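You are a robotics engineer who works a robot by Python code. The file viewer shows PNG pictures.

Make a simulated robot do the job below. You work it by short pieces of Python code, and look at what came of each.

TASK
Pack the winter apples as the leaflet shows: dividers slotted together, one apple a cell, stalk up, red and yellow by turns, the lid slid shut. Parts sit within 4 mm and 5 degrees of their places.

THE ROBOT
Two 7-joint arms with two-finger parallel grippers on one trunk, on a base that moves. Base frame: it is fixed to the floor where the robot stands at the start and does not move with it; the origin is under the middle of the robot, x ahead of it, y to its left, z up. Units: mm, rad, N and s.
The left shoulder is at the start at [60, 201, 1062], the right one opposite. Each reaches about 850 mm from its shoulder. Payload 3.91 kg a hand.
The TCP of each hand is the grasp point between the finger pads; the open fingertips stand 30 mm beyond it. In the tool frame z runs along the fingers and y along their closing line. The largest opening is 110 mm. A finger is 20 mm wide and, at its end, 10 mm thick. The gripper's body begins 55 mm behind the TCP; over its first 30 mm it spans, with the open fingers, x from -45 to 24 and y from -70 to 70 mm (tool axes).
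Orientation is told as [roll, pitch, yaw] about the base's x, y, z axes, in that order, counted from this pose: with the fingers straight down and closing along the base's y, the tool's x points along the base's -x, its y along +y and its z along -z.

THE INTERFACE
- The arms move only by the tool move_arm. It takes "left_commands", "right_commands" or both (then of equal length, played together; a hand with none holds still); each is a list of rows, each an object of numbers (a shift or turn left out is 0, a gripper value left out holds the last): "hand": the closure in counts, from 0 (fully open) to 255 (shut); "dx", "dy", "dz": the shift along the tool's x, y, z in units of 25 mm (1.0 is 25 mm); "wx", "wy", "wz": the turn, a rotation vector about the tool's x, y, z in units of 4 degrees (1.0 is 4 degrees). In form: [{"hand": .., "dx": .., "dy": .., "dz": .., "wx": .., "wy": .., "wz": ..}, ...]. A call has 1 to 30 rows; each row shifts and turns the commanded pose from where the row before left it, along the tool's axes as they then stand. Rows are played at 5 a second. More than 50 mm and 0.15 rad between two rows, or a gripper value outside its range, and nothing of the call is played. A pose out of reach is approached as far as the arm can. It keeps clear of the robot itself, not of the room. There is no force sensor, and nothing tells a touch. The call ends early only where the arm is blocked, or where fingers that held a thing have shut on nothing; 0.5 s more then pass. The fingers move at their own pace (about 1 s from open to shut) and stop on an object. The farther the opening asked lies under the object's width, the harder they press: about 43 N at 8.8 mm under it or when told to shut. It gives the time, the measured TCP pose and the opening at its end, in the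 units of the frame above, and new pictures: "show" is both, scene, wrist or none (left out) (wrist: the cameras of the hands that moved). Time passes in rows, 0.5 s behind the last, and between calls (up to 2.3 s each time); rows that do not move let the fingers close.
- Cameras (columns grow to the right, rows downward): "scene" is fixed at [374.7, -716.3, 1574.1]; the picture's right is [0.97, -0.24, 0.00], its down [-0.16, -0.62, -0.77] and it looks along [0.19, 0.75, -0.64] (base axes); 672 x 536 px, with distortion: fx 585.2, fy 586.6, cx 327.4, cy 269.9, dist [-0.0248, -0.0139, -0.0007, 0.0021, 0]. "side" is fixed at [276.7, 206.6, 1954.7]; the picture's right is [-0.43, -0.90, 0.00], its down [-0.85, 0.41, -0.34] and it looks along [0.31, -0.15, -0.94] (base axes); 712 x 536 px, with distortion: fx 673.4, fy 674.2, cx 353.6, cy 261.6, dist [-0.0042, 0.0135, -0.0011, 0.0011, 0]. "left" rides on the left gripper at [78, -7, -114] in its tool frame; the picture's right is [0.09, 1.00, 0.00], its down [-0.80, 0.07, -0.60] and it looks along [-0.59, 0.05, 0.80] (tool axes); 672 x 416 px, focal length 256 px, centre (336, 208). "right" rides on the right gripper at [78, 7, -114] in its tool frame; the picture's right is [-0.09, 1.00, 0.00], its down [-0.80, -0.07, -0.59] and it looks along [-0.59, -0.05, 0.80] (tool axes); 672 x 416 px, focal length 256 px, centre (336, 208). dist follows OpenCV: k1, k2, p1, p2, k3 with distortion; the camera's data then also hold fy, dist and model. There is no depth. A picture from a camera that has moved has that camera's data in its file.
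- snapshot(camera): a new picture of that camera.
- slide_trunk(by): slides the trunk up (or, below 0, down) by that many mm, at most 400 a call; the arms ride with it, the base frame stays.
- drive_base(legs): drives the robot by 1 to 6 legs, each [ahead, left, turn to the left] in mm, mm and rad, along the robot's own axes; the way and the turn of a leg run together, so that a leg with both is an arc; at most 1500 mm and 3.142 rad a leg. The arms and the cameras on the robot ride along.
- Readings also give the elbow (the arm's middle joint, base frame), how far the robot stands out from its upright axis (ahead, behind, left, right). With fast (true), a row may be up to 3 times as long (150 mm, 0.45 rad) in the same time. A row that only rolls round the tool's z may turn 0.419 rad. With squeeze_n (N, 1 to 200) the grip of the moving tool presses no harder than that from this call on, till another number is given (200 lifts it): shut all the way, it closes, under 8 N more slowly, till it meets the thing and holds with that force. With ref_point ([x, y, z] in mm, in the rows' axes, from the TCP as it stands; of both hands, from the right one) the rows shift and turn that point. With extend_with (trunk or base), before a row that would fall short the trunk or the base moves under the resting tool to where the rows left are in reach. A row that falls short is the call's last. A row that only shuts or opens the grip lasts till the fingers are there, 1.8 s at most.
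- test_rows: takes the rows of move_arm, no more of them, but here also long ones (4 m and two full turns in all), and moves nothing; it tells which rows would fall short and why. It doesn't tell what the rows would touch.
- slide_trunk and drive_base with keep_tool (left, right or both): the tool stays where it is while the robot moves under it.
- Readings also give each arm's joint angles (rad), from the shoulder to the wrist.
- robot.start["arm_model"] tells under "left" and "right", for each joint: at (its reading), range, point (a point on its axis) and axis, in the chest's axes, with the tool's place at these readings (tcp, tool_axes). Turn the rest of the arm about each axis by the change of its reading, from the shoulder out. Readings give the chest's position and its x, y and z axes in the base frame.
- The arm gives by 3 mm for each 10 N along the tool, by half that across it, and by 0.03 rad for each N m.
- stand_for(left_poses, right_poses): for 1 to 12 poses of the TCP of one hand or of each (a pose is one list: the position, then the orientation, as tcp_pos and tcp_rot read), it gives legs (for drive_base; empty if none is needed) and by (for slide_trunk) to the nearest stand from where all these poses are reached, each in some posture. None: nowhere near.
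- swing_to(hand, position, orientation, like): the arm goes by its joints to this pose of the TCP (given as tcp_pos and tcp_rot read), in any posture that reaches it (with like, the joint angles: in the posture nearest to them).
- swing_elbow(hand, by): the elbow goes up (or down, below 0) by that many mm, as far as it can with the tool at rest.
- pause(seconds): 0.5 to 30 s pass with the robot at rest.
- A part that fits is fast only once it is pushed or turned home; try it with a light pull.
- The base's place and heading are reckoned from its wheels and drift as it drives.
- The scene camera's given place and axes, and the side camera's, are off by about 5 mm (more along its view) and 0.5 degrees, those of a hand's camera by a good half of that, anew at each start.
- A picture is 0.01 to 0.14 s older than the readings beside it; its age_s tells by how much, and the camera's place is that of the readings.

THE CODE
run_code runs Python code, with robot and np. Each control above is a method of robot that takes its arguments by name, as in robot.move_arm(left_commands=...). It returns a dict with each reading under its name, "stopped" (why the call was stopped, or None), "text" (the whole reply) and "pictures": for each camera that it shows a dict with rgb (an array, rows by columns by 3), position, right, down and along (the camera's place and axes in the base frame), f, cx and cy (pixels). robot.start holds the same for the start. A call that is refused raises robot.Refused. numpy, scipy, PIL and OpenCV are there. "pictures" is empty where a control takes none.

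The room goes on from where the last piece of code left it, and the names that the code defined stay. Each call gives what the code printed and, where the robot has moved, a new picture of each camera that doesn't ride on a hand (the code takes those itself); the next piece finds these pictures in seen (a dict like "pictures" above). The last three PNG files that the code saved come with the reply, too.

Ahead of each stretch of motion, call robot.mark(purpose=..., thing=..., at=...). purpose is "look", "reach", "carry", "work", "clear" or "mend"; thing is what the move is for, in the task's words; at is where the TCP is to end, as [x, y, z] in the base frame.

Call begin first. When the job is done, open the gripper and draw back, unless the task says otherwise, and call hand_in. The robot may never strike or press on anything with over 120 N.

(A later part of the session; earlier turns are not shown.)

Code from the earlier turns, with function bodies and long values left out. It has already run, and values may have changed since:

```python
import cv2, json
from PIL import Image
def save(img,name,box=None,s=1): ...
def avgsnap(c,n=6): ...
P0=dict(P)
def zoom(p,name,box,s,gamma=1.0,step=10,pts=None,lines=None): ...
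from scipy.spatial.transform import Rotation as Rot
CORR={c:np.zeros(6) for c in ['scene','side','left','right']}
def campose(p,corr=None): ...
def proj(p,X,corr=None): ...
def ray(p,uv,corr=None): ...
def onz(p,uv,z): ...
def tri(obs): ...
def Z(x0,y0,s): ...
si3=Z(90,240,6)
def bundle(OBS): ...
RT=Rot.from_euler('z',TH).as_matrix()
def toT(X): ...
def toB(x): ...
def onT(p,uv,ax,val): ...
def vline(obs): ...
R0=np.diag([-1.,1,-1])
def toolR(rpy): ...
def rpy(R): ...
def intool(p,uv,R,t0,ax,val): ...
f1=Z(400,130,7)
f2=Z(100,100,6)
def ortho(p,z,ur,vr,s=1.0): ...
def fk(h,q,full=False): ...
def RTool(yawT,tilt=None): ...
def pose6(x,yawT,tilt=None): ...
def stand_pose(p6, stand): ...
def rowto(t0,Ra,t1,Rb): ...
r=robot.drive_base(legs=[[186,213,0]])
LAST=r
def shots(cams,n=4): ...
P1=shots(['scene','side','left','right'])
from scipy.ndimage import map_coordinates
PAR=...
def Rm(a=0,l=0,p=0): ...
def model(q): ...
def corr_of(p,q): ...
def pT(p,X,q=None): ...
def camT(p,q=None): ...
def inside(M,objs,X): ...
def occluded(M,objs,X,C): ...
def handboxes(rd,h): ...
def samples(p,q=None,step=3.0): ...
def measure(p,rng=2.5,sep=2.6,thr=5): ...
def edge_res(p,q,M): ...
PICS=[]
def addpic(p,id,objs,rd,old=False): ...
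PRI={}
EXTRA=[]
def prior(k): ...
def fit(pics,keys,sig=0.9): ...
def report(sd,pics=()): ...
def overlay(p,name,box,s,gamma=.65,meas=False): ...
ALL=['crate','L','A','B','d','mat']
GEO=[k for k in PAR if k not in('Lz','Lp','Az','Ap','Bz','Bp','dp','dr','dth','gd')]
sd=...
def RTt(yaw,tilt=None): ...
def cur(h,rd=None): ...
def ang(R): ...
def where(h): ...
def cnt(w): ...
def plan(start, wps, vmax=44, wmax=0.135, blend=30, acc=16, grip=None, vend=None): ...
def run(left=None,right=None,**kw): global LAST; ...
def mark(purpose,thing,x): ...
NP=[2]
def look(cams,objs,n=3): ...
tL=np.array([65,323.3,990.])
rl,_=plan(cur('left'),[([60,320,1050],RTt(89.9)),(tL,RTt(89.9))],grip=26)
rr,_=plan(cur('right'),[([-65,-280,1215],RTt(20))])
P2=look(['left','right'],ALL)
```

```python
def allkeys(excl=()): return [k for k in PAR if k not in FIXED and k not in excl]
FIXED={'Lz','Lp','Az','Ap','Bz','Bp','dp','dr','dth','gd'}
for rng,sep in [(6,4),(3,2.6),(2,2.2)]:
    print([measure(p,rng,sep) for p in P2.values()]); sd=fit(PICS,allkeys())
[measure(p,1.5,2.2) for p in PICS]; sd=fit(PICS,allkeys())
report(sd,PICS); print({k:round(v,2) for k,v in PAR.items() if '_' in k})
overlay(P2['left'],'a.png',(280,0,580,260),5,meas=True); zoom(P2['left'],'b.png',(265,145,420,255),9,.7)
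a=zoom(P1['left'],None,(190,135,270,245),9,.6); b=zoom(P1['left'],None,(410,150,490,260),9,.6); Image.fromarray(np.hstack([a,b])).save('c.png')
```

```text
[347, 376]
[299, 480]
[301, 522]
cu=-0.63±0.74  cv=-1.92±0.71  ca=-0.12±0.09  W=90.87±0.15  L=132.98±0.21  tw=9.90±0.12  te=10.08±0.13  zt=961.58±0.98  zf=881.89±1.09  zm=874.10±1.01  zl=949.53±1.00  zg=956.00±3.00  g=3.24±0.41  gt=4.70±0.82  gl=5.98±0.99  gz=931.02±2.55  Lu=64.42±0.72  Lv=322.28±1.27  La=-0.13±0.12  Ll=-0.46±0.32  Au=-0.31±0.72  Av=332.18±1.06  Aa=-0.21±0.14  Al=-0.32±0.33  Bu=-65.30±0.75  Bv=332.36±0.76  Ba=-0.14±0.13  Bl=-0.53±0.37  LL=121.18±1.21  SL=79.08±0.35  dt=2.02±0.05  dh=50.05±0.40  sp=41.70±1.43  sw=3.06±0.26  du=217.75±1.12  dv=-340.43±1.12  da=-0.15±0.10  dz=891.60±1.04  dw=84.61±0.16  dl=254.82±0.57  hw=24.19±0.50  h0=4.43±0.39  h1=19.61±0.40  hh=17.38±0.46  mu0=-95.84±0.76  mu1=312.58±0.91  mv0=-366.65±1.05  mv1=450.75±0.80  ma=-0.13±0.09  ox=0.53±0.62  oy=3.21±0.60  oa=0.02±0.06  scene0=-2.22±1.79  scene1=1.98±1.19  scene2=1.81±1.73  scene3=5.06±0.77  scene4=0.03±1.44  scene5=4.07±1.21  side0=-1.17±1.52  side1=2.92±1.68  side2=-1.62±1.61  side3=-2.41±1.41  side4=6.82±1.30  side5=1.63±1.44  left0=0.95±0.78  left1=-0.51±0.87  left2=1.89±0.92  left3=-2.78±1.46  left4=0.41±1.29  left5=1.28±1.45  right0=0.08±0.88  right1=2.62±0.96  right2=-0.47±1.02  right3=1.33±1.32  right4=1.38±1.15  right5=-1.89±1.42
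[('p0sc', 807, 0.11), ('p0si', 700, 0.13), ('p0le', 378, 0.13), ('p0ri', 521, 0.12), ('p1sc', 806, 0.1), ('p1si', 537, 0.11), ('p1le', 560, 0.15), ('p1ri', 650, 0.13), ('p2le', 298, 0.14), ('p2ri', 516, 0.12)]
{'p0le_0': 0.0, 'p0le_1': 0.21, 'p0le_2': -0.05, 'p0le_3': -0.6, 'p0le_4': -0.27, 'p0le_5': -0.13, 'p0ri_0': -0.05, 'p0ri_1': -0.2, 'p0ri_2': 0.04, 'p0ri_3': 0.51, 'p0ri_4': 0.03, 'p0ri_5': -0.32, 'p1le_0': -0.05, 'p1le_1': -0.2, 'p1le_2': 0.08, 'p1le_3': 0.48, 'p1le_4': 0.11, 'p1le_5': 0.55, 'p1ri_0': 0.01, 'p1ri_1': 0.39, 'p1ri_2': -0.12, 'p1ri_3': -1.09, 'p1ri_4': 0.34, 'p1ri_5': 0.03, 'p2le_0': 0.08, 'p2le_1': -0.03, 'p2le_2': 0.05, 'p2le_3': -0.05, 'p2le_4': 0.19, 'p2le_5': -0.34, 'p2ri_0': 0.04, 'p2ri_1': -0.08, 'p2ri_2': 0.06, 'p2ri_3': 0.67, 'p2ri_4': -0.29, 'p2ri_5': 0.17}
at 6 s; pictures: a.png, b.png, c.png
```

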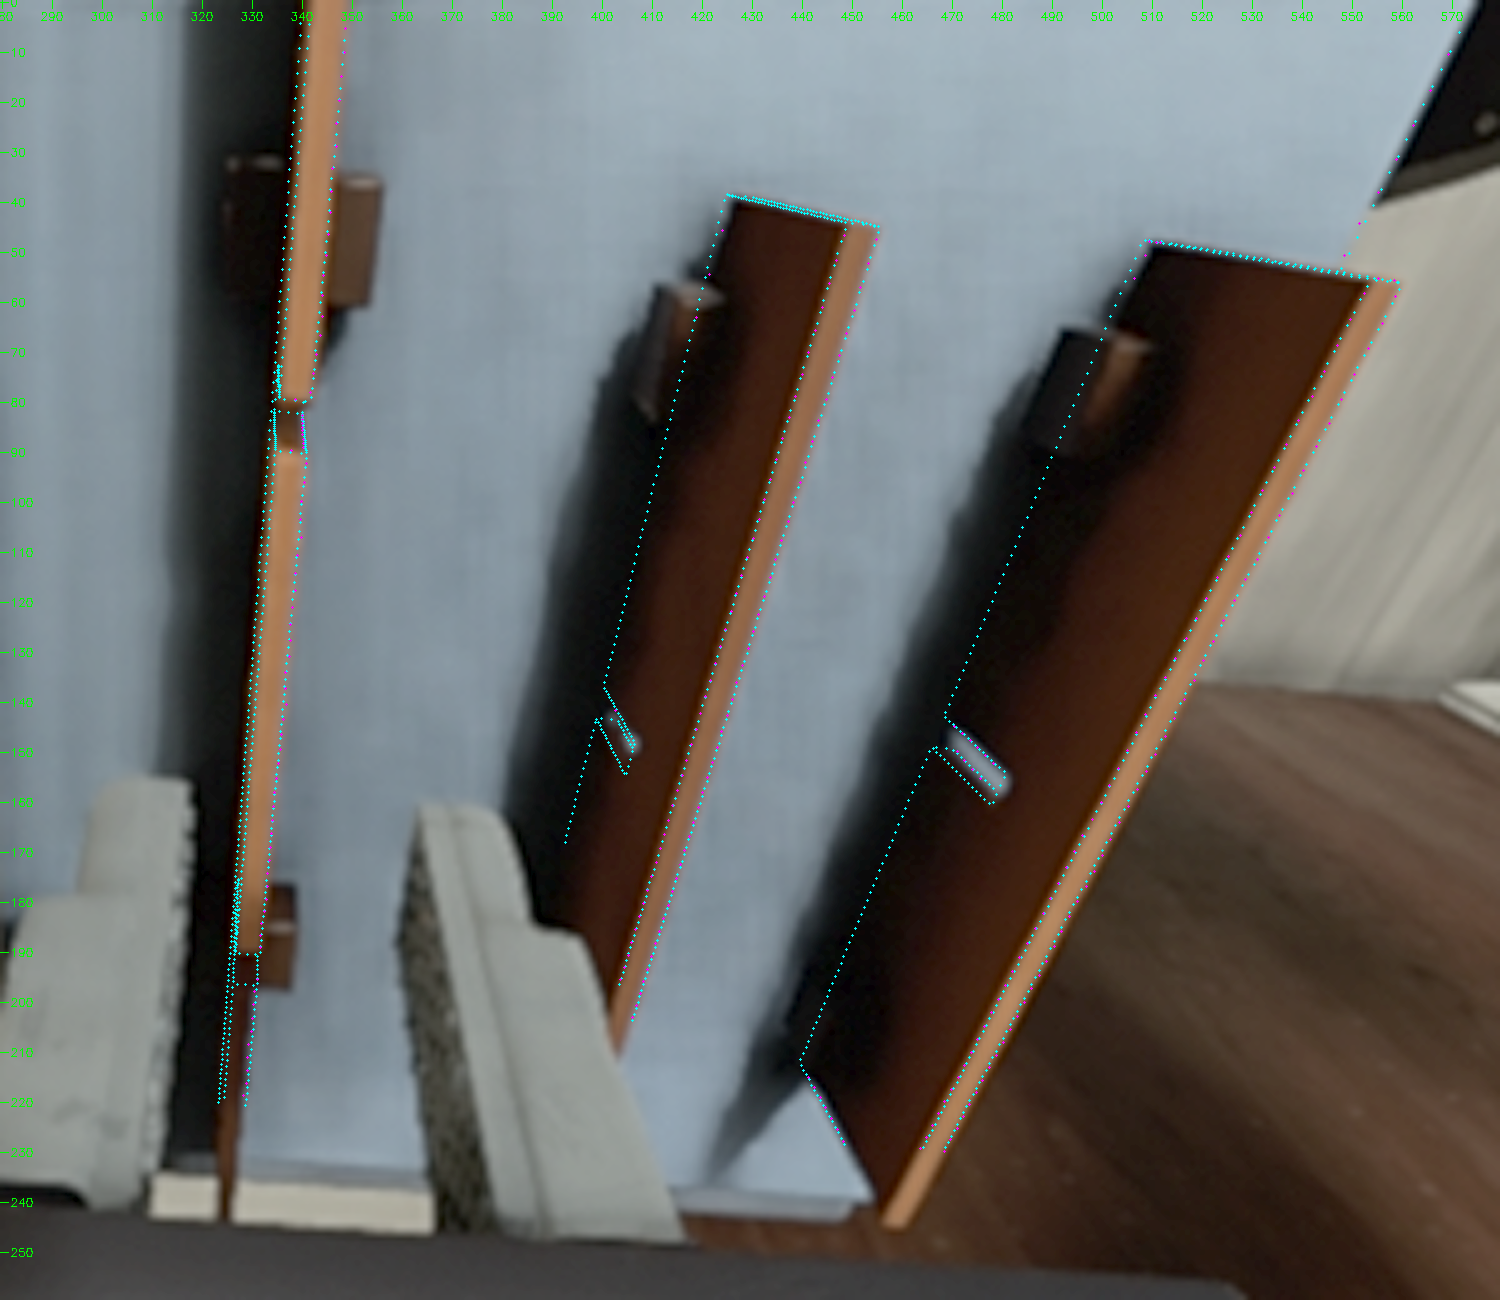

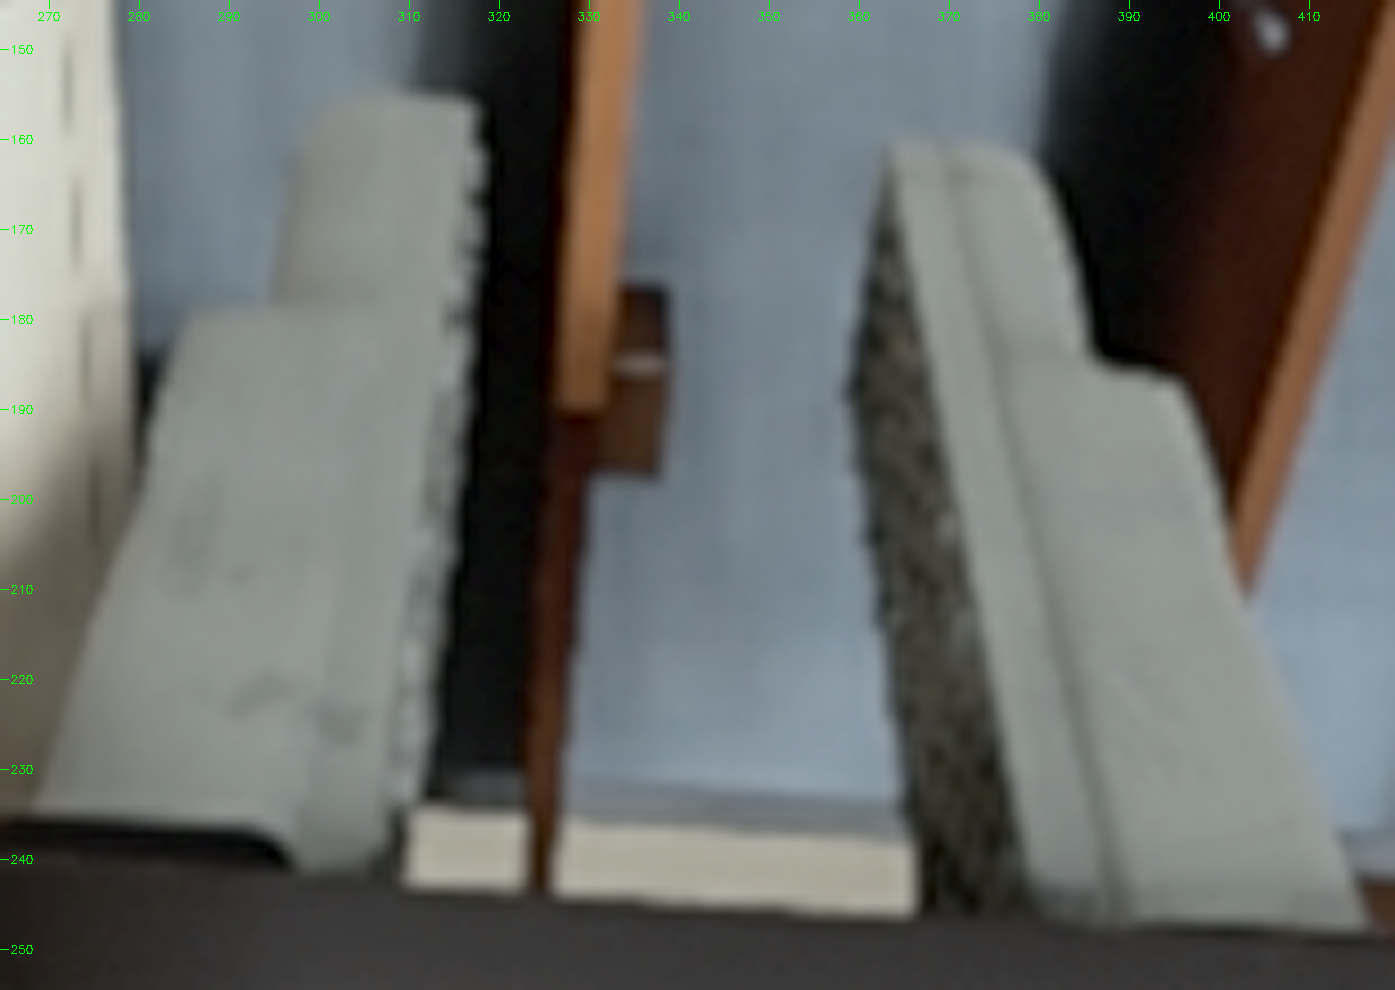

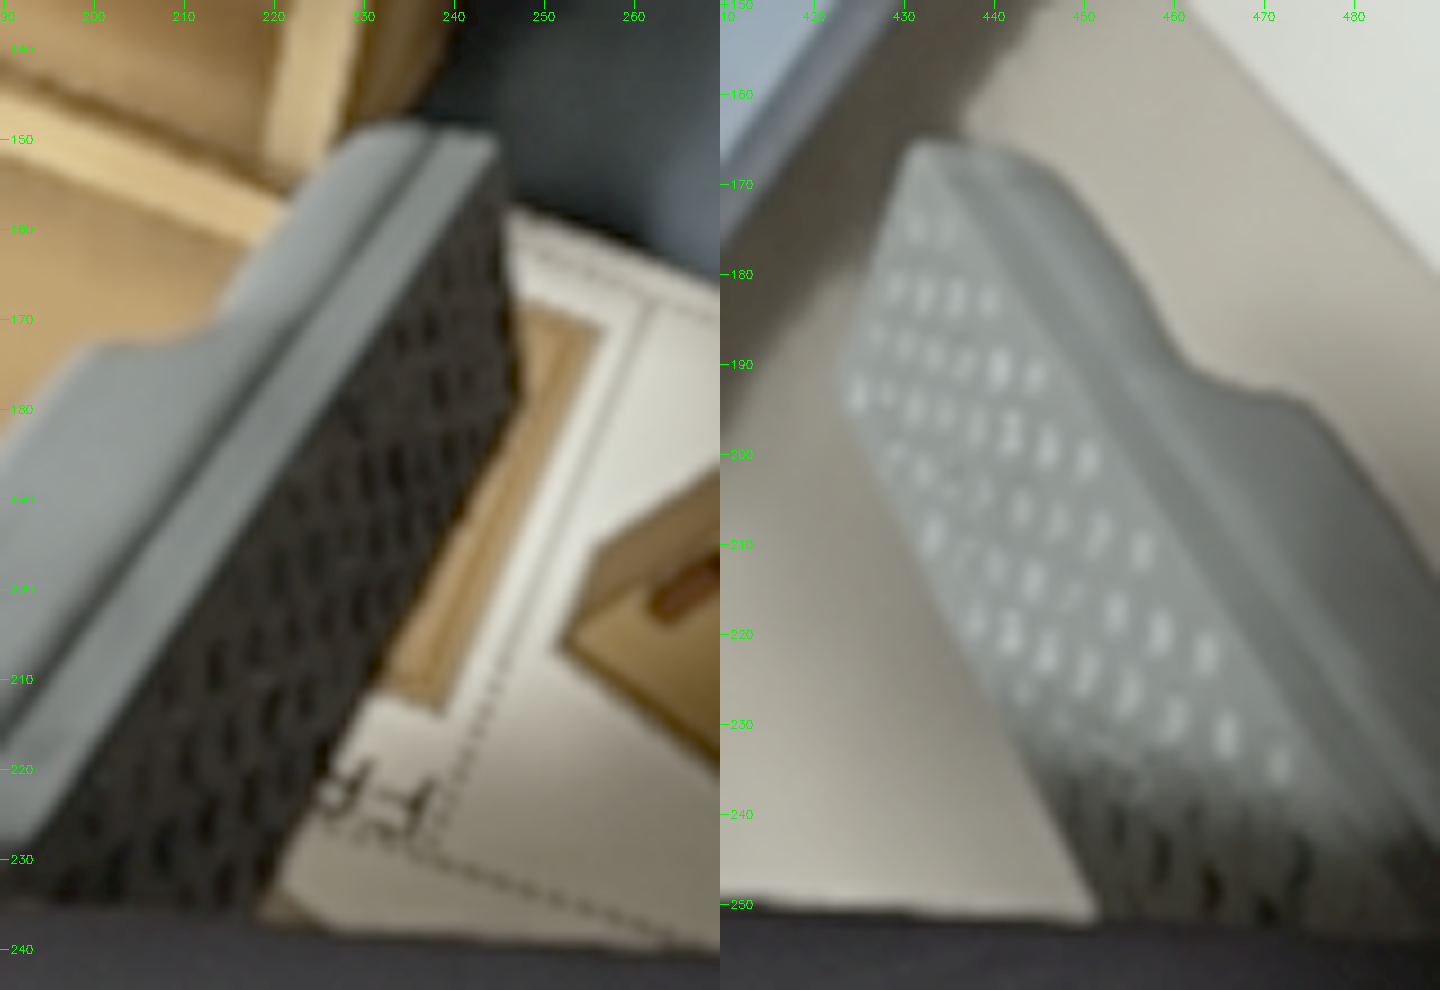

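```python
MNT={}
def mounts():
    for h in('left','right'):
        Rs=[];ts=[]
        for p in PICS:
            if p['cam']==h:
                R,t=campose(p,np.zeros(6)); Rt=toolR(p['rd'][h+'_tcp_rot']); Rs.append(Rt.T@R); ts.append(Rt.T@(t-p['rd'][h+'_tcp_pos']))
        R=Rot.from_matrix(np.array(Rs)).mean().as_matrix(); t=np.mean(ts,0)
        MNT[h]=dict(right=R[:,0],down=R[:,1],along=R[:,2],position=t,f=255.9,cx=336.,cy=208.,cam=h)
        print(h,t,np.std(ts,0))
mounts()
za=Z(190,135,9); zb=Z(410,150,9); zc=Z(265,145,9)
FING={'left':[(1,-55.05,za(499,134)),(-1,-55.05,za(525,398)),(1,55.05,zb(910-720,139)),(-1,55.05,zb(836-720,398)),(1,-13,zc(477,98)),(1,13,zc(886,141)),(-1,13,zc(849,395))],
      'right':[(1,55.05,f1(208,128)),(-1,55.05,f1(178,335)),(1,-55.05,f2(872,372)),(-1,-55.05,f2(924,531))]}
PAR.update(fx=10.,fz=30.,fy=0.); PRI.update(fx=(10,.7),fz=(30,.4),fy=(0,.3))
def fingres(q):
    r=[]
    for h in FING:
        for sx,y,uv in FING[h]: r+=list((proj(MNT[h],[sx*q['fx'],y+np.sign(y)*q['fy'],q['fz']],corr_of(MNT[h],q))-uv)/.6)
    return np.array(r)
print(fingres(PAR)*.6)
EXTRA[:]=[fingres]
PRI.update(Ll=(0,.15),Al=(0,.15),Bl=(0,.15))
for i in range(2):
    [measure(p,1.5,2.2) for p in PICS]; sd=fit(PICS,allkeys())
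report(sd,PICS); print(fingres(PAR)*.6)
```

```text
left [  77.9    -7.48 -114.33] [0.54 0.36 0.56]
right [  78.54    7.35 -114.23] [0.23 0.43 0.4 ]
[-0.82 -0.18  0.22 -0.25 -4.97 -1.02 -5.71 -2.59 -2.42 -0.43 -5.01 -1.73 -5.16 -1.99 -5.53  0.43 -4.87 -0.24  0.66  0.77  0.7   1.3 ]
cu=1.34±0.37  cv=-2.93±0.34  ca=-0.02±0.07  W=90.85±0.12  L=132.90±0.16  tw=9.90±0.11  te=10.09±0.13  zt=959.29±0.65  zf=879.66±0.83  zm=871.88±0.70  zl=947.27±0.68  zg=956.00±3.00  g=3.07±0.45  gt=5.08±0.91  gl=5.61±1.20  gz=930.01±1.68  Lu=66.10±0.38  Lv=321.85±1.25  La=-0.03±0.11  Ll=-0.02±0.14  Au=1.26±0.37  Av=330.51±0.90  Aa=-0.10±0.12  Al=-0.00±0.13  Bu=-63.78±0.40  Bv=333.23±0.60  Ba=-0.04±0.12  Bl=-0.04±0.14  LL=121.73±1.23  SL=79.31±0.32  dt=2.01±0.04  dh=49.31±0.41  sp=38.96±1.62  sw=2.98±0.34  du=220.24±0.74  dv=-340.95±0.65  da=-0.05±0.08  dz=889.37±0.77  dw=84.60±0.14  dl=254.75±0.53  hw=24.17±0.50  h0=4.45±0.39  h1=19.60±0.40  hh=17.38±0.45  mu0=-93.80±0.39  mu1=314.48±0.61  mv0=-367.52±0.55  mv1=449.38±0.70  ma=-0.04±0.06  ox=0.12±0.57  oy=3.15±0.56  oa=0.04±0.06  scene0=0.76±1.34  scene1=4.29±0.92  scene2=2.65±1.14  scene3=4.87±0.77  scene4=-1.11±1.18  scene5=2.89±1.01  side0=-0.04±1.37  side1=2.17±1.50  side2=1.73±1.13  side3=-2.12±1.38  side4=6.48±1.24  side5=-0.05±1.02  left0=-1.13±0.23  left1=-1.47±0.34  left2=4.48±0.62  left3=-2.94±1.34  left4=1.37±1.12  left5=-0.69±1.10  right0=-1.39±0.25  right1=2.61±0.35  right2=2.55±0.63  right3=1.11±1.26  right4=2.13±0.98  right5=-3.70±1.07  fx=9.95±0.13  fz=29.72±0.38  fy=0.61±0.17
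[('p0sc', 807, 0.11), ('p0si', 703, 0.13), ('p0le', 377, 0.14), ('p0ri', 517, 0.13), ('p1sc', 804, 0.1), ('p1si', 533, 0.11), ('p1le', 555, 0.15), ('p1ri', 665, 0.13), ('p2le', 300, 0.14), ('p2ri', 519, 0.13)]
[-0.18  0.41  0.8   0.68  0.88  0.37 -0.45 -0.98 -0.45  0.42 -0.25 -0.57 -0.86 -0.57 -0.24 -0.45 -0.07 -0.61  0.1   0.01  0.25  1.  ]
at 6 s; pictures: none, as the robot has not moved
```

```python
PRI.update(fx=(10,.7),fz=(30,1.2),fy=(0,1.0))
for i in range(2):
    [measure(p,1.5,2.2) for p in PICS]; sd=fit(PICS,allkeys())
report(sd); print(fingres(PAR)*.6)
def bp(p,uv,ax,val):
    t,d=ray(p,uv,corr_of(p,PAR)); t=toT(t); d=d@RT
    return t+d*(val-t[ax])/d[ax]
zt=PAR['zm']+PAR['dh']; p=P2['left']
for uv in [(338.6,79.7),(337.8,89.7),(329,190.1),(452,45),(556.5,56),(458.5,245)]: print(uv,bp(p,uv,2,zt))
p=P0['side']
for uv in [(60,238),(352,214),(377,212),(660,188),(682,186),(963,161),(176,463),(780,410),(168,706),(785,648)]: print(uv,bp(p,si3(*uv),2,zt))
```

```text
cu=1.26±0.39  cv=-2.99±0.35  ca=-0.02±0.07  W=90.89±0.12  L=132.95±0.16  tw=9.89±0.11  te=10.09±0.13  zt=960.13±0.82  zf=880.44±0.95  zm=872.68±0.85  zl=948.10±0.83  zg=956.33±2.87  g=3.08±0.49  gt=5.17±1.03  gl=5.43±1.37  gz=930.76±1.96  Lu=66.06±0.38  Lv=321.53±1.22  La=-0.02±0.11  Ll=-0.02±0.14  Au=1.20±0.38  Av=330.57±0.90  Aa=-0.10±0.12  Al=0.00±0.13  Bu=-63.89±0.41  Bv=333.13±0.61  Ba=-0.04±0.12  Bl=-0.04±0.14  LL=121.46±1.20  SL=79.37±0.32  dt=2.00±0.04  dh=49.37±0.41  sp=38.21±1.55  sw=2.95±0.34  du=220.26±0.75  dv=-341.17±0.65  da=-0.06±0.08  dz=890.19±0.90  dw=84.63±0.14  dl=254.86±0.54  hw=24.18±0.50  h0=4.46±0.39  h1=19.60±0.40  hh=17.39±0.46  mu0=-93.91±0.41  mu1=314.56±0.62  mv0=-367.75±0.56  mv1=449.51±0.71  ma=-0.04±0.06  ox=0.13±0.57  oy=3.25±0.56  oa=0.04±0.06  scene0=0.65±1.36  scene1=3.66±0.99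  scene2=1.62±1.21  scene3=4.85±0.77  scene4=-1.07±1.19  scene5=2.91±1.02  side0=-0.02±1.37  side1=2.01±1.52  side2=0.49±1.26  side3=-2.05±1.38  side4=6.51±1.24  side5=-0.01±1.03  left0=-1.12±0.23  left1=-1.05±0.53  left2=3.52±0.75  left3=-3.10±1.35  left4=1.40±1.12  left5=-0.63±1.11  right0=-1.39±0.25  right1=3.05±0.53  right2=1.61±0.76  right3=1.00±1.26  right4=2.05±0.98  right5=-3.72±1.08  fx=9.98±0.13  fz=29.05±0.83  fy=0.80±0.22
[]
[-0.3   0.42  0.69  0.68  0.91  0.37 -0.42 -0.99 -0.75  0.4  -0.04 -0.54 -0.66 -0.56 -0.13 -0.45  0.03 -0.61  0.05  0.03  0.21  1.01]
(338.6, 79.7) [ 66.09 278.4  922.06]
(337.8, 89.7) [ 66.05 284.3  922.06]
(329, 190.1) [ 66.19 361.7  922.06]
(452, 45) [  1.13 253.99 922.06]
(556.5, 56) [-63.78 253.89 922.06]
(458.5, 245) [-64.39 414.07 922.06]
(60, 238) [ 67.43 442.89 922.06]
(352, 214) [ 66.76 364.84 922.06]
(377, 212) [ 66.69 358.14 922.06]
(660, 188) [ 66.23 282.11 922.06]
(682, 186) [ 66.24 276.18 922.06]
(963, 161) [ 66.11 200.3  922.06]
(176, 463) [  1.62 410.7  922.06]
(780, 410) [  0.84 251.82 922.06]
(168, 706) [-63.36 411.54 922.06]
(785, 648) [-63.46 252.56 922.06]
at 6 s; pictures: none, as the robot has not moved
```

```python
PTS=[]   # (picture, object, local point function, pixel, sigma)
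def ptres(q):
    if not PTS: return np.zeros(0)
    M=model(q); return np.concatenate([(pT(p,M[k][0]@np.array(f(q),float)+M[k][1],q)-uv)/s for p,k,f,uv,s in PTS])
p=P2['left']
PTS+=[(p,'L',lambda q:[0,-q['sp']-q['sw'],0],(338.6,79.7),.5),(p,'L',lambda q:[0,-q['sp']+q['sw'],0],(337.8,89.7),.5),(p,'L',lambda q:[0,q['sp']-q['sw'],0],(329,190.1),.5),
 (p,'A',lambda q:[0,-q['SL'],0],(452,45),.5),(p,'B',lambda q:[0,-q['SL'],0],(556.5,56),.5),(p,'B',lambda q:[0,q['SL'],0],(458.5,245),.5)]
EXTRA[:]=[fingres,ptres]
PRI.update(sp=(41.5,.2),LL=(121.5,.4),SL=(80,.4),sw=(3,.2))
for i in range(2):
    [measure(p,1.5,2.2) for p in PICS]; sd=fit(PICS,allkeys())
report(sd); print(ptres(PAR)*.5)
tL=np.array([PAR['Lu'],PAR['Lv'],PAR['zm']+PAR['dh']+3])
print(tL)
mark('reach','long divider',tL)
rl,_=plan(cur('left'),[(tL+[0,0,40],RTt(90)),(tL,RTt(90))],blend=10,acc=12)
run(rl)
P3=look(['left','scene'],ALL)
overlay(P3['left'],'a.png',(200,0,672,270),3); overlay(P3['scene'],'b.png',(290,110,410,240),8)
```

```text
cu=1.23±0.39  cv=-2.78±0.34  ca=-0.01±0.07  W=90.94±0.12  L=133.00±0.15  tw=9.90±0.11  te=10.10±0.13  zt=960.28±0.81  zf=880.60±0.95  zm=872.75±0.85  zl=948.30±0.83  zg=956.33±3.00  g=3.14±0.50  gt=4.99±1.01  gl=5.75±1.33  gz=930.93±1.79  Lu=66.05±0.38  Lv=322.38±0.50  La=-0.02±0.10  Ll=-0.04±0.14  Au=1.16±0.38  Av=333.16±0.54  Aa=-0.10±0.12  Al=-0.02±0.13  Bu=-64.03±0.40  Bv=333.02±0.53  Ba=0.04±0.12  Bl=-0.01±0.14  LL=121.58±0.37  SL=79.75±0.23  dt=2.01±0.04  dh=49.57±0.41  sp=41.54±0.16  sw=2.99±0.12  du=220.37±0.75  dv=-341.02±0.65  da=-0.05±0.08  dz=890.29±0.90  dw=84.67±0.14  dl=254.97±0.53  hw=24.20±0.50  h0=4.43±0.39  h1=19.60±0.40  hh=17.39±0.46  mu0=-93.99±0.41  mu1=314.68±0.62  mv0=-367.65±0.55  mv1=450.12±0.67  ma=-0.03±0.06  ox=0.09±0.57  oy=3.16±0.56  oa=0.03±0.06  scene0=0.77±1.36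  scene1=3.50±0.99  scene2=1.29±1.19  scene3=4.95±0.77  scene4=-1.19±1.18  scene5=2.77±1.01  side0=0.37±1.37  side1=1.92±1.53  side2=-0.30±1.22  side3=-2.11±1.38  side4=5.92±1.23  side5=-0.03±1.03  left0=-1.16±0.23  left1=-1.00±0.53  left2=3.11±0.73  left3=-3.13±1.33  left4=1.79±1.11  left5=-0.59±1.10  right0=-1.43±0.25  right1=3.08±0.53  right2=1.32±0.75  right3=0.79±1.26  right4=2.35±0.98  right5=-3.73±1.08  fx=10.00±0.13  fz=29.03±0.83  fy=0.89±0.21
[]
[ 0.02 -0.05 -0.05  0.08  0.1  -0.2   0.11 -0.07  0.28 -0.12 -0.08 -0.55]
[ 66.05 322.38 925.32]
left [ 67.92 322.82 925.7 ] [ 0.    0.06 89.81] open 26.0 q [-0.45, 0.853, -0.318, 1.429, -0.126, 0.969, 1.518] elbow [-193.  308. 1307.] stopped None
["left joints allow a turn about the tool's z of: [5.061, -2.269]"]
at 7 s; pictures: scene, side, a.png, b.png
```

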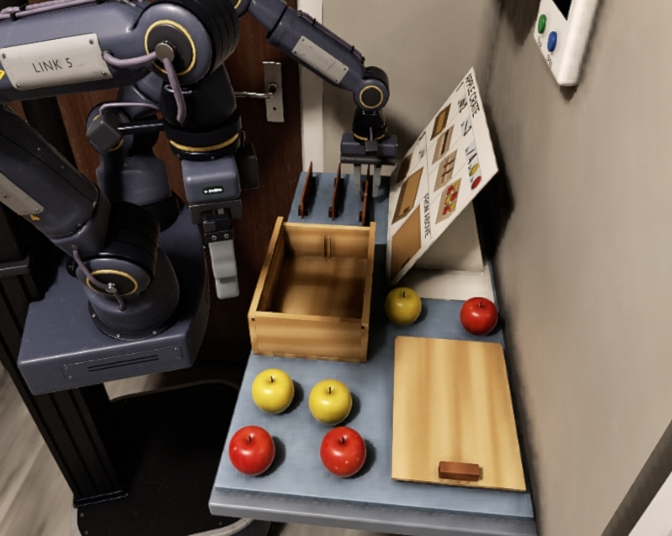

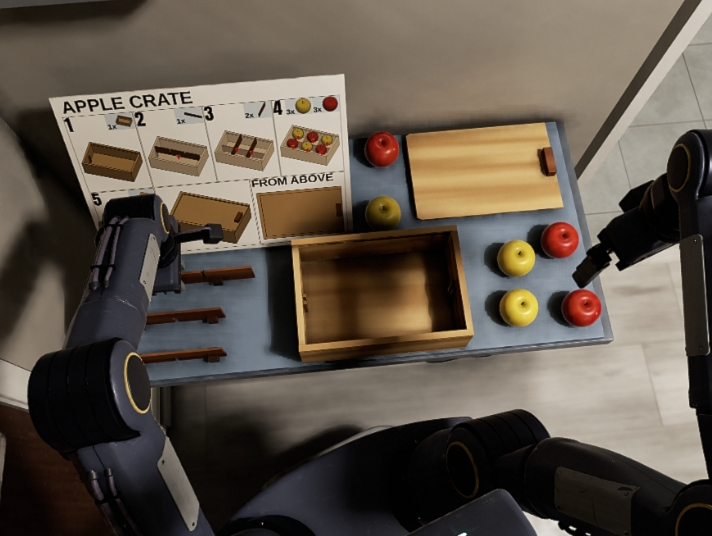

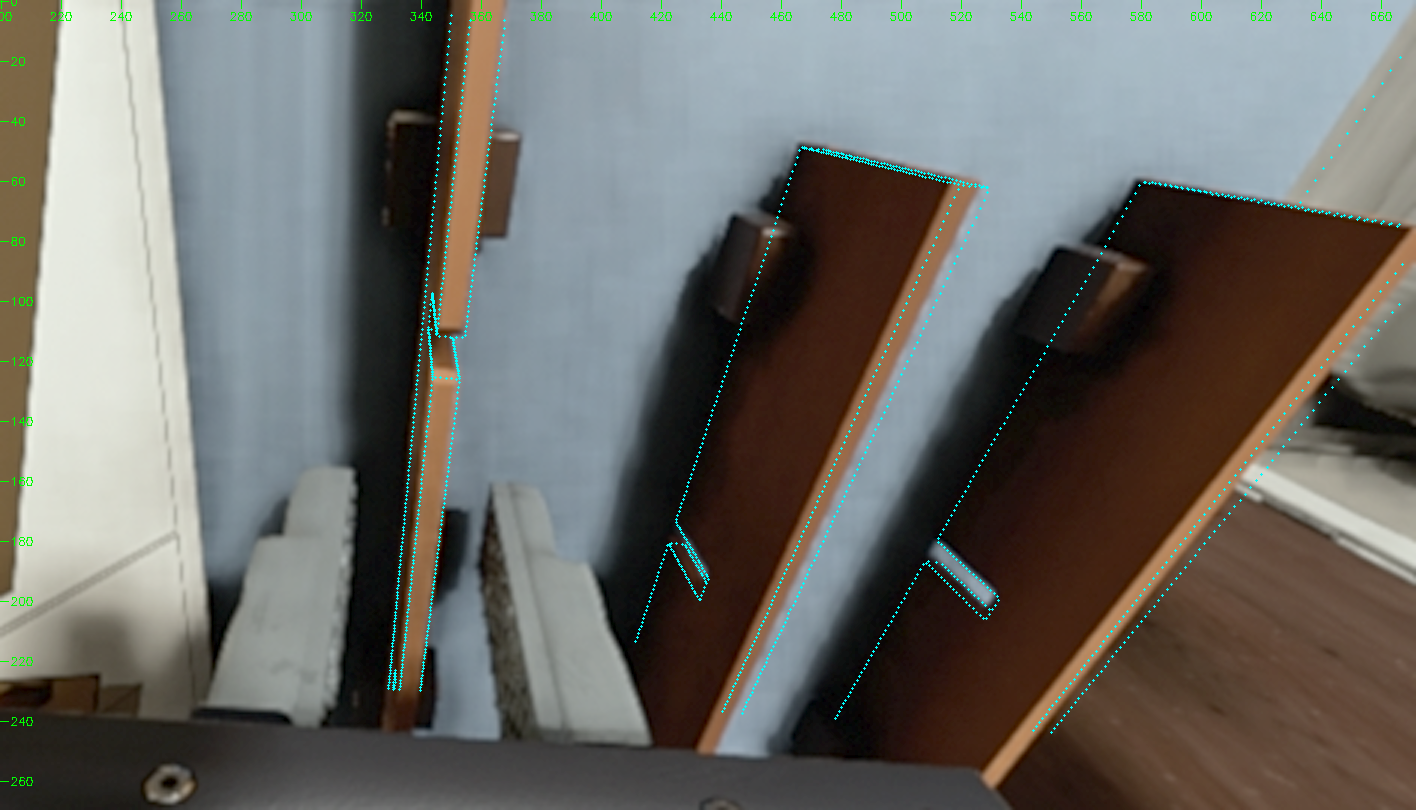

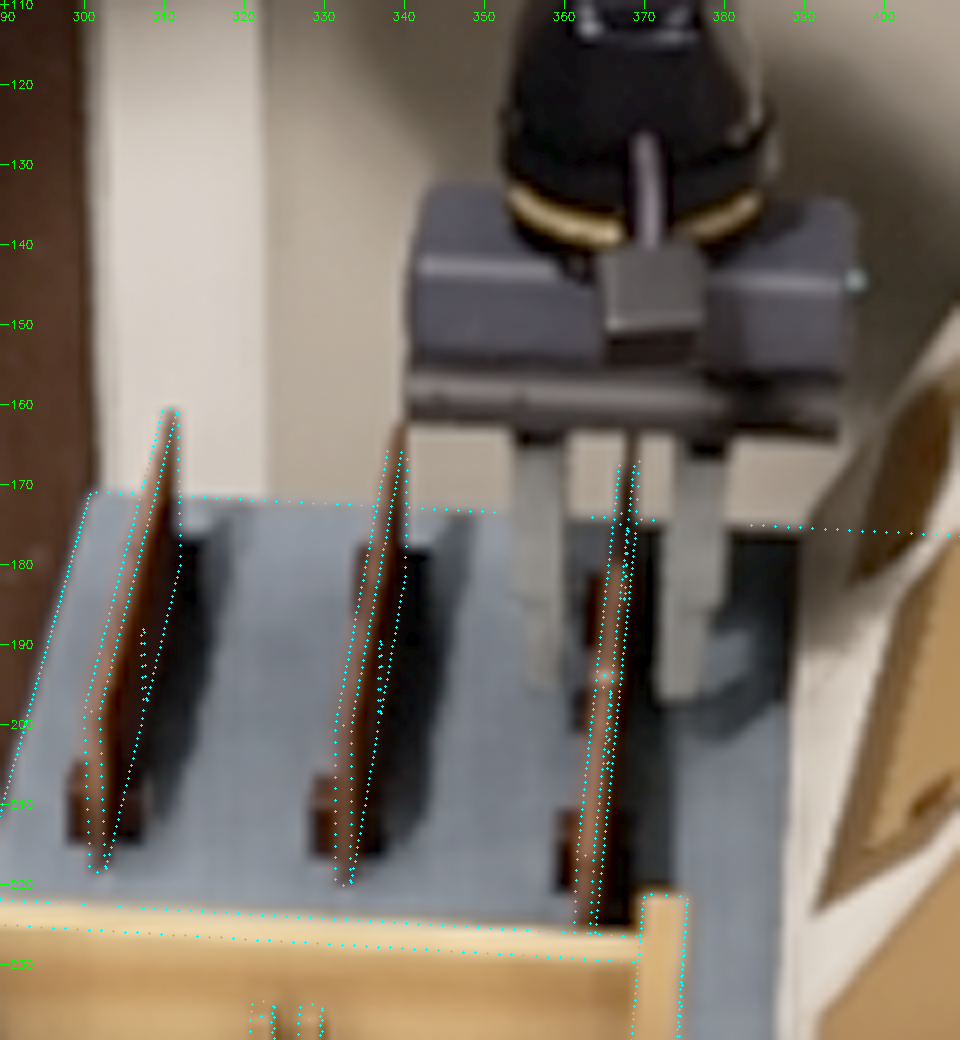

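```python
p=P3['left']; p['skip']=('mat',)
PTS+=[(p,'L',lambda q:[0,-q['sp']-q['sw'],0],(350,109.2),.6),(p,'A',lambda q:[0,-q['SL'],0],(521,60),.6)]
sd=fit([x for x in PICS if 'm' in x],allkeys())
for rng,sep in [(5,4),(3,2.6),(2,2.2)]:
    print([measure(p,rng,sep) for p in P3.values()]); sd=fit(PICS,allkeys())
for i in range(2):
    [measure(p,1.5,2.2) for p in PICS]; sd=fit(PICS,allkeys())
report(sd,PICS); print(ptres(PAR)*.5); print({k:round(v,2) for k,v in PAR.items() if '_' in k and 'le' in k})
def tcp_seen(p):
    R,t=camT(p); Rm_,tm=campose(MNT[p['cam']],corr_of(MNT[p['cam']],PAR)); Rt=R@Rm_.T
    return t-Rt@tm,Rt
t,R=tcp_seen(P3['left']); print(t,ang(R))
overlay(P3['left'],'a.png',(280,0,672,270),4)
```

```text
[347, 678]
[393, 775]
[400, 783]
cu=1.27±0.36  cv=-2.80±0.33  ca=-0.00±0.06  W=91.01±0.11  L=133.13±0.15  tw=9.90±0.11  te=10.16±0.13  zt=959.83±0.80  zf=880.13±0.93  zm=872.26±0.82  zl=947.83±0.82  zg=956.33±3.00  g=3.02±0.44  gt=5.17±0.93  gl=5.62±1.26  gz=930.43±1.75  Lu=66.18±0.30  Lv=322.25±0.43  La=-0.11±0.09  Ll=-0.05±0.11  Au=1.28±0.31  Av=333.01±0.45  Aa=-0.12±0.10  Al=0.01±0.13  Bu=-64.04±0.34  Bv=332.82±0.44  Ba=0.01±0.11  Bl=-0.01±0.13  LL=121.55±0.36  SL=79.80±0.20  dt=2.01±0.03  dh=49.09±0.30  sp=41.59±0.16  sw=3.05±0.10  du=220.62±0.72  dv=-341.34±0.63  da=-0.04±0.08  dz=889.86±0.87  dw=84.74±0.13  dl=255.14±0.52  hw=24.22±0.45  h0=4.39±0.37  h1=19.73±0.39  hh=17.26±0.43  mu0=-94.07±0.38  mu1=315.00±0.56  mv0=-368.03±0.53  mv1=450.54±0.62  ma=-0.03±0.06  ox=0.21±0.57  oy=3.37±0.56  oa=0.05±0.06  scene0=0.87±1.26  scene1=3.94±0.91  scene2=0.66±1.14  scene3=5.03±0.67  scene4=-1.24±1.06  scene5=2.73±0.92  side0=0.21±1.34  side1=2.17±1.49  side2=-0.82±1.18  side3=-1.96±1.34  side4=6.04±1.21  side5=-0.10±1.00  left0=-1.28±0.22  left1=-1.01±0.52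  left2=2.95±0.72  left3=-3.32±1.23  left4=2.54±1.03  left5=-0.76±1.08  right0=-1.43±0.25  right1=3.08±0.53  right2=1.33±0.75  right3=0.87±1.24  right4=2.21±0.96  right5=-3.83±1.06  fx=10.01±0.13  fz=29.03±0.82  fy=0.92±0.21
[('p0sc', 807, 0.1), ('p0si', 702, 0.14), ('p0le', 368, 0.14), ('p0ri', 516, 0.13), ('p1sc', 806, 0.09), ('p1si', 535, 0.12), ('p1le', 549, 0.15), ('p1ri', 655, 0.14), ('p2le', 300, 0.14), ('p2ri', 515, 0.12), ('p3le', 400, 0.16), ('p3sc', 799, 0.09)]
[ 0.23 -0.15  0.12  0.18  0.09 -0.31  0.08 -0.02  0.26 -0.13 -0.1  -0.67 -0.36  0.21  0.48  0.1 ]
{'p0le_0': 0.08, 'p0le_1': 0.23, 'p0le_2': -0.05, 'p0le_3': -0.65, 'p0le_4': -0.31, 'p0le_5': -0.02, 'p1le_0': 0.24, 'p1le_1': -0.17, 'p1le_2': 0.12, 'p1le_3': 0.19, 'p1le_4': 0.4, 'p1le_5': 0.96, 'p2le_0': 0.26, 'p2le_1': -0.82, 'p2le_2': 0.55, 'p2le_3': 0.94, 'p2le_4': -0.3, 'p2le_5': -0.2, 'p3le_0': -0.05, 'p3le_1': 0.7, 'p3le_2': -0.66, 'p3le_3': -0.74, 'p3le_4': 0.84, 'p3le_5': -0.23}
[ 66.56 322.95 924.74] [ 0.01  0.2  89.77]
at 7 s; pictures: a.png
```

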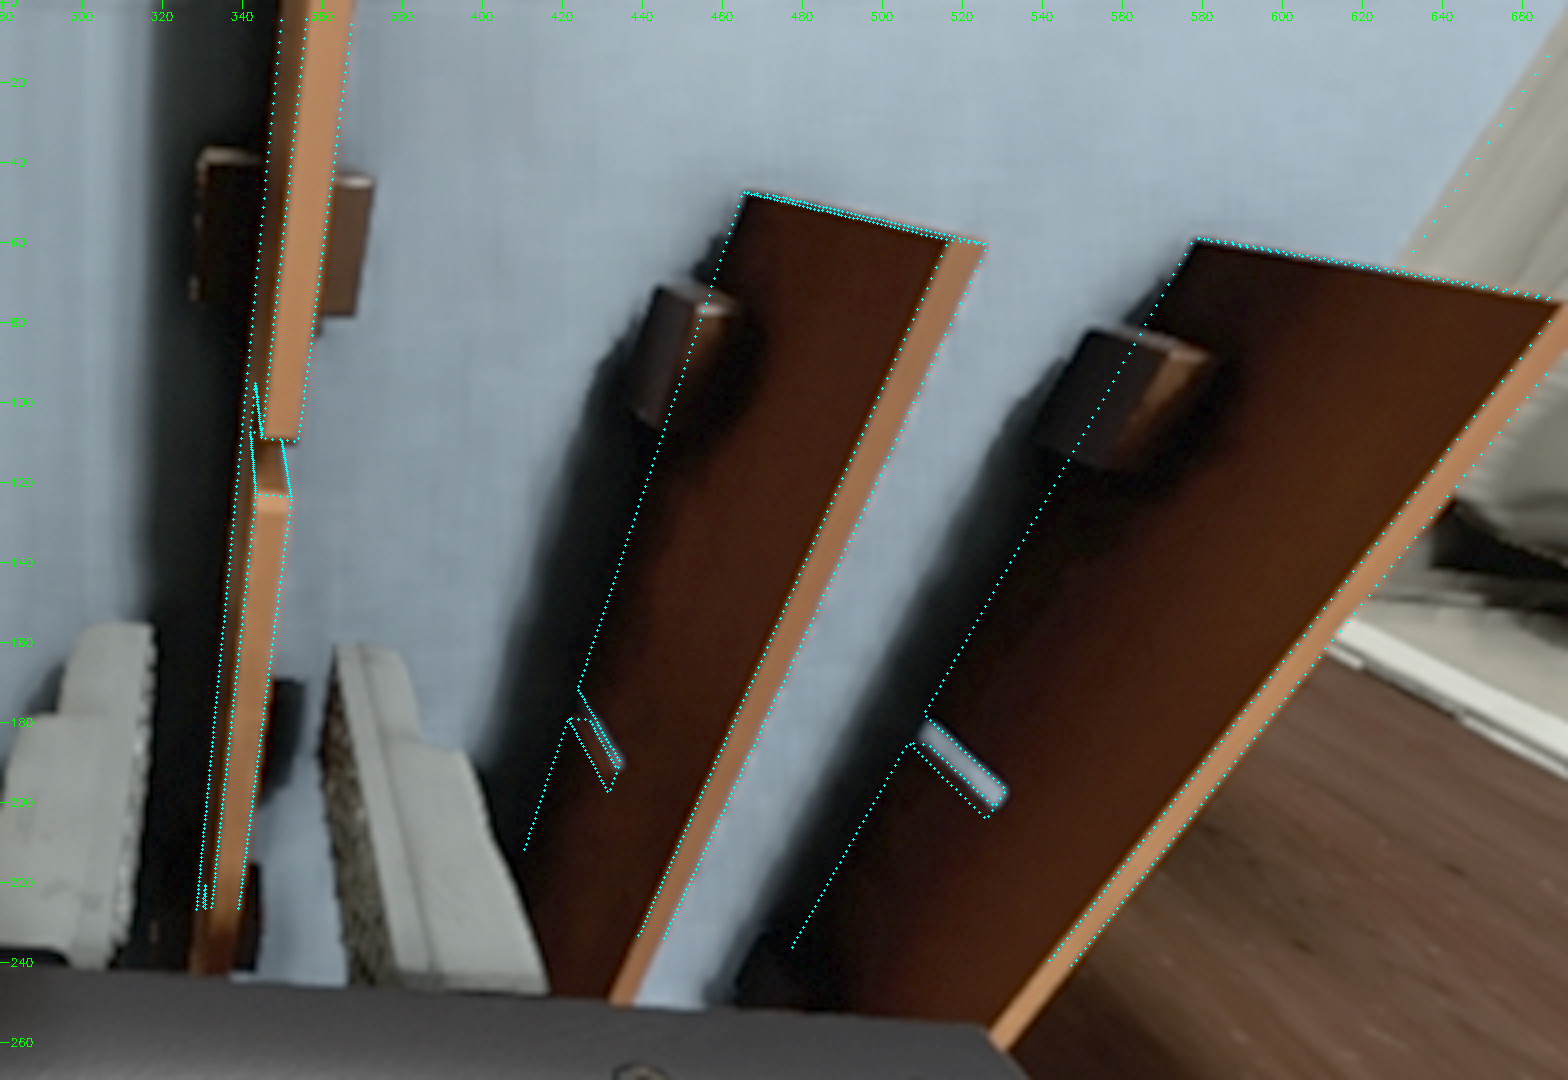

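```python
def prior(k):
    if k in PRI: return PRI[k]
    if '_' in k: return 0,(0.75 if int(k[-1])<3 else 1.3)
    for c in CORR:
        if k.startswith(c): return 0,((6 if int(k[-1])<3 else 8) if c in('scene','side') else (2 if int(k[-1])<3 else 4))
    return {'ox':(0,5),'oy':(0,5),'oa':(0,.4)}.get(k,(PAR[k],3))
sd=fit(PICS,allkeys()); report(sd)
t,R=tcp_seen(P3['left']); print(t,ang(R))
mark('reach','long divider',t)
run([dict(hand=255)])
P4=shots(['left'],3)
zoom(P4['left'],'a.png',(260,0,560,260),4,.65)
```

```text
cu=1.31±0.45  cv=-2.73±0.45  ca=0.01±0.07  W=91.03±0.13  L=133.17±0.18  tw=9.91±0.11  te=10.17±0.13  zt=959.81±0.83  zf=880.07±0.96  zm=872.29±0.87  zl=947.76±0.85  zg=956.33±3.00  g=3.05±0.44  gt=5.09±0.93  gl=5.72±1.27  gz=930.49±1.76  Lu=66.08±0.45  Lv=322.11±0.55  La=-0.08±0.10  Ll=-0.07±0.11  Au=1.19±0.45  Av=332.83±0.57  Aa=-0.10±0.11  Al=-0.00±0.13  Bu=-64.06±0.47  Bv=332.62±0.58  Ba=0.04±0.12  Bl=-0.00±0.13  LL=121.50±0.37  SL=79.75±0.21  dt=2.01±0.03  dh=49.15±0.32  sp=41.58±0.16  sw=3.05±0.10  du=220.77±0.83  dv=-341.31±0.76  da=-0.03±0.08  dz=889.86±0.91  dw=84.75±0.14  dl=255.19±0.56  hw=24.22±0.45  h0=4.41±0.37  h1=19.74±0.39  hh=17.29±0.43  mu0=-94.04±0.47  mu1=315.06±0.67  mv0=-368.05±0.68  mv1=450.56±0.76  ma=-0.01±0.07  ox=0.14±0.83  oy=3.24±0.81  oa=0.05±0.07  scene0=1.12±1.40  scene1=3.90±0.95  scene2=0.57±1.35  scene3=5.01±0.67  scene4=-1.44±1.18  scene5=2.59±1.02  side0=-0.17±1.44  side1=2.11±1.52  side2=-0.92±1.37  side3=-2.00±1.35  side4=6.30±1.27  side5=-0.38±1.18  left0=-1.24±0.24  left1=-0.99±0.53  left2=2.95±0.75  left3=-3.16±1.37  left4=2.25±1.23  left5=-1.29±1.24  right0=-1.44±0.27  right1=3.07±0.54  right2=1.29±0.78  right3=0.94±1.36  right4=2.37±1.15  right5=-4.02±1.22  fx=10.01±0.13  fz=29.07±0.84  fy=0.93±0.22
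[]
[ 66.47 322.87 924.91] [ 0.01  0.19 89.79]
left [ 66.54 322.52 926.2 ] [ 0.06  0.11 90.15] open 2.5 q [-0.452, 0.853, -0.319, 1.428, -0.124, 0.972, 1.524] elbow [-193.  308. 1307.] stopped None
["left joints allow a turn about the tool's z of: [5.061, -2.269]"]
at 8 s; pictures: scene, side, a.png
```

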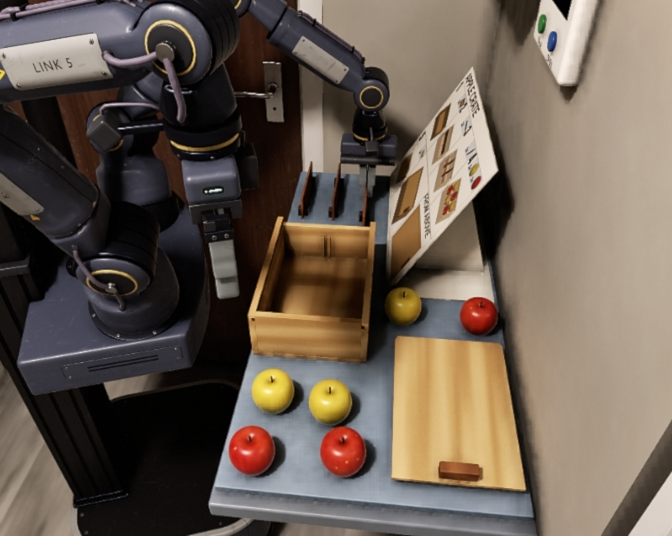

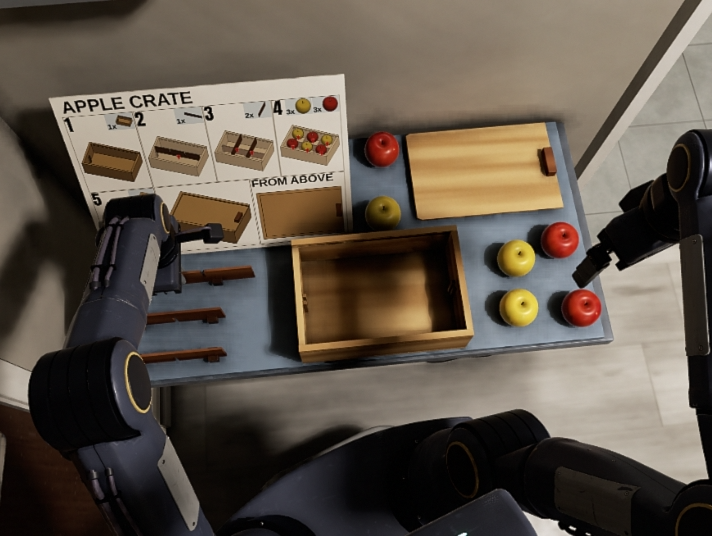

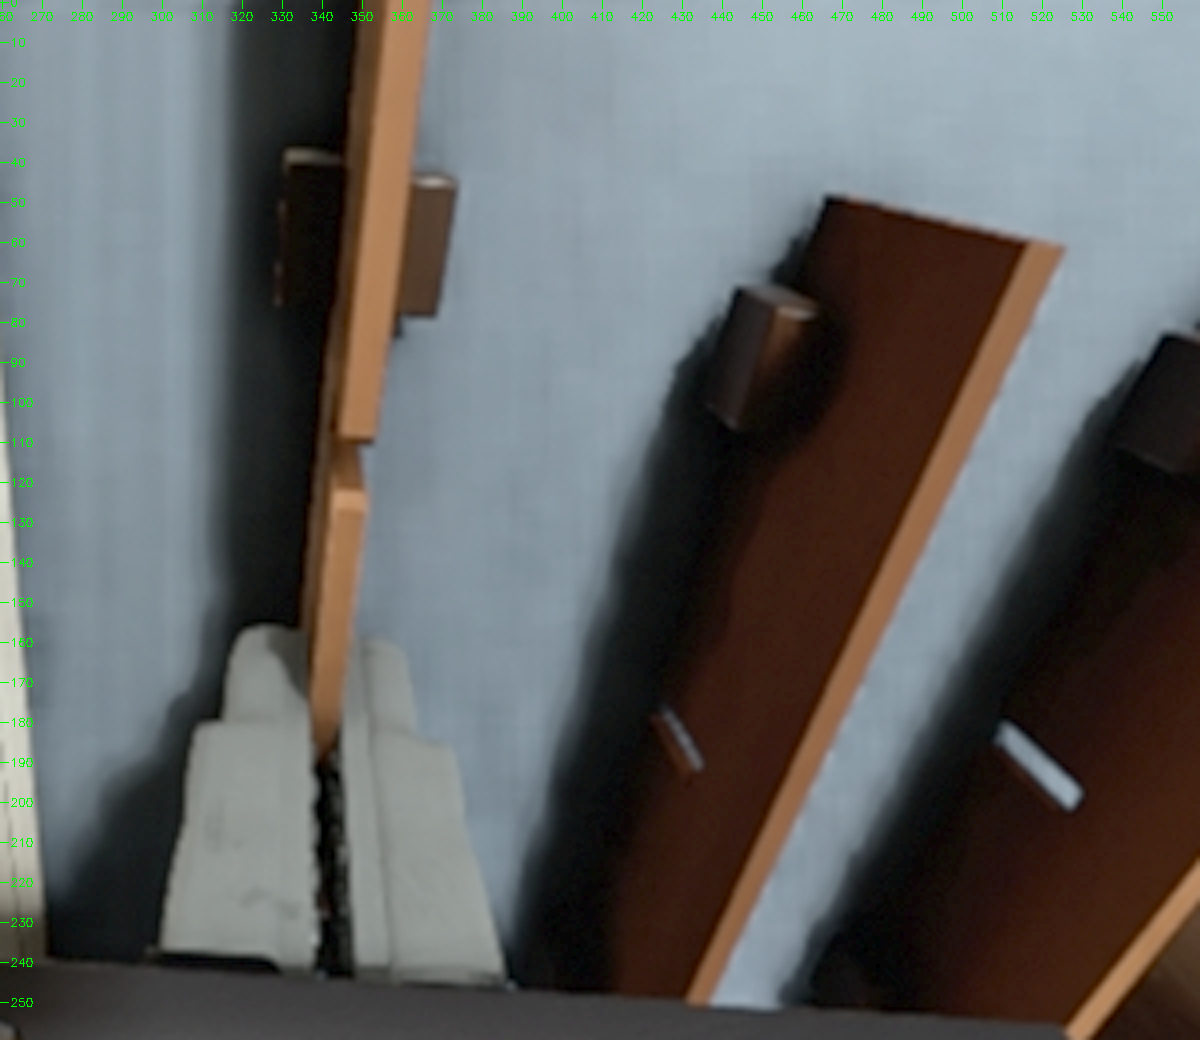

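```python
t0=np.array([66.5,322.8,925.2]); R0_=RTt(90.05,[0.03,0.1,0])
tgt=np.array([1.3,-2.0,1020.])
mark('carry','long divider',tgt)
rl,ps=plan((t0,R0_),[(t0+[0,0,125],RTt(90)),([1.3,-2,1050],RTt(90)),(tgt,RTt(90))],blend=30)
print(np.array([p[0] for p in ps]).round()); print(robot.test_rows(left_commands=rl)['text'])
run(rl)
def newobj(k,t,R):
    l,p_,a=Rot.from_matrix(R).as_euler('yxz',degrees=True)
    PAR.update({k+'u':t[0],k+'v':t[1],k+'z':t[2]-PAR['zm']-PAR['dh'],k+'a':a,k+'l':l,k+'p':p_})
t,R=cur('left'); newobj('L5',t+[0,-.75,-3.5],R@RTt(90).T)
P5=look(['left','scene','side','right'],['crate','L5','A','B','d','mat'])
overlay(P5['left'],'a.png',(130,0,560,270),3); overlay(P5['scene'],'b.png',(235,130,405,375),5); overlay(P5['side'],'c.png',(270,200,490,380),6)
```

```text
[[  66.  323.  925.]
 [  66.  323.  934.]
 [  66.  323.  959.]
 [  66.  323.  999.]
 [  66.  318. 1037.]
 [  60.  290. 1050.]
 [  52.  248. 1050.]
 [  43.  207. 1050.]
 [  35.  165. 1050.]
 [  27.  124. 1050.]
 [  18.   82. 1050.]
 [  10.   41. 1050.]
 [   3.    8. 1043.]
 [   1.   -2. 1029.]
 [   1.   -2. 1020.]]
every row is in reach
left [   1.96   -2.84 1023.8 ] [ 0.06  0.11 90.15] open 2.5 q [-1.079, 0.918, -0.225, 1.299, -0.035, 1.218, 2.154] elbow [-243.  157. 1336.] stopped None
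["left joints allow a turn about the tool's z of: [5.76, -1.396]"]
at 11 s; pictures: scene, side, a.png, b.png, c.png
```

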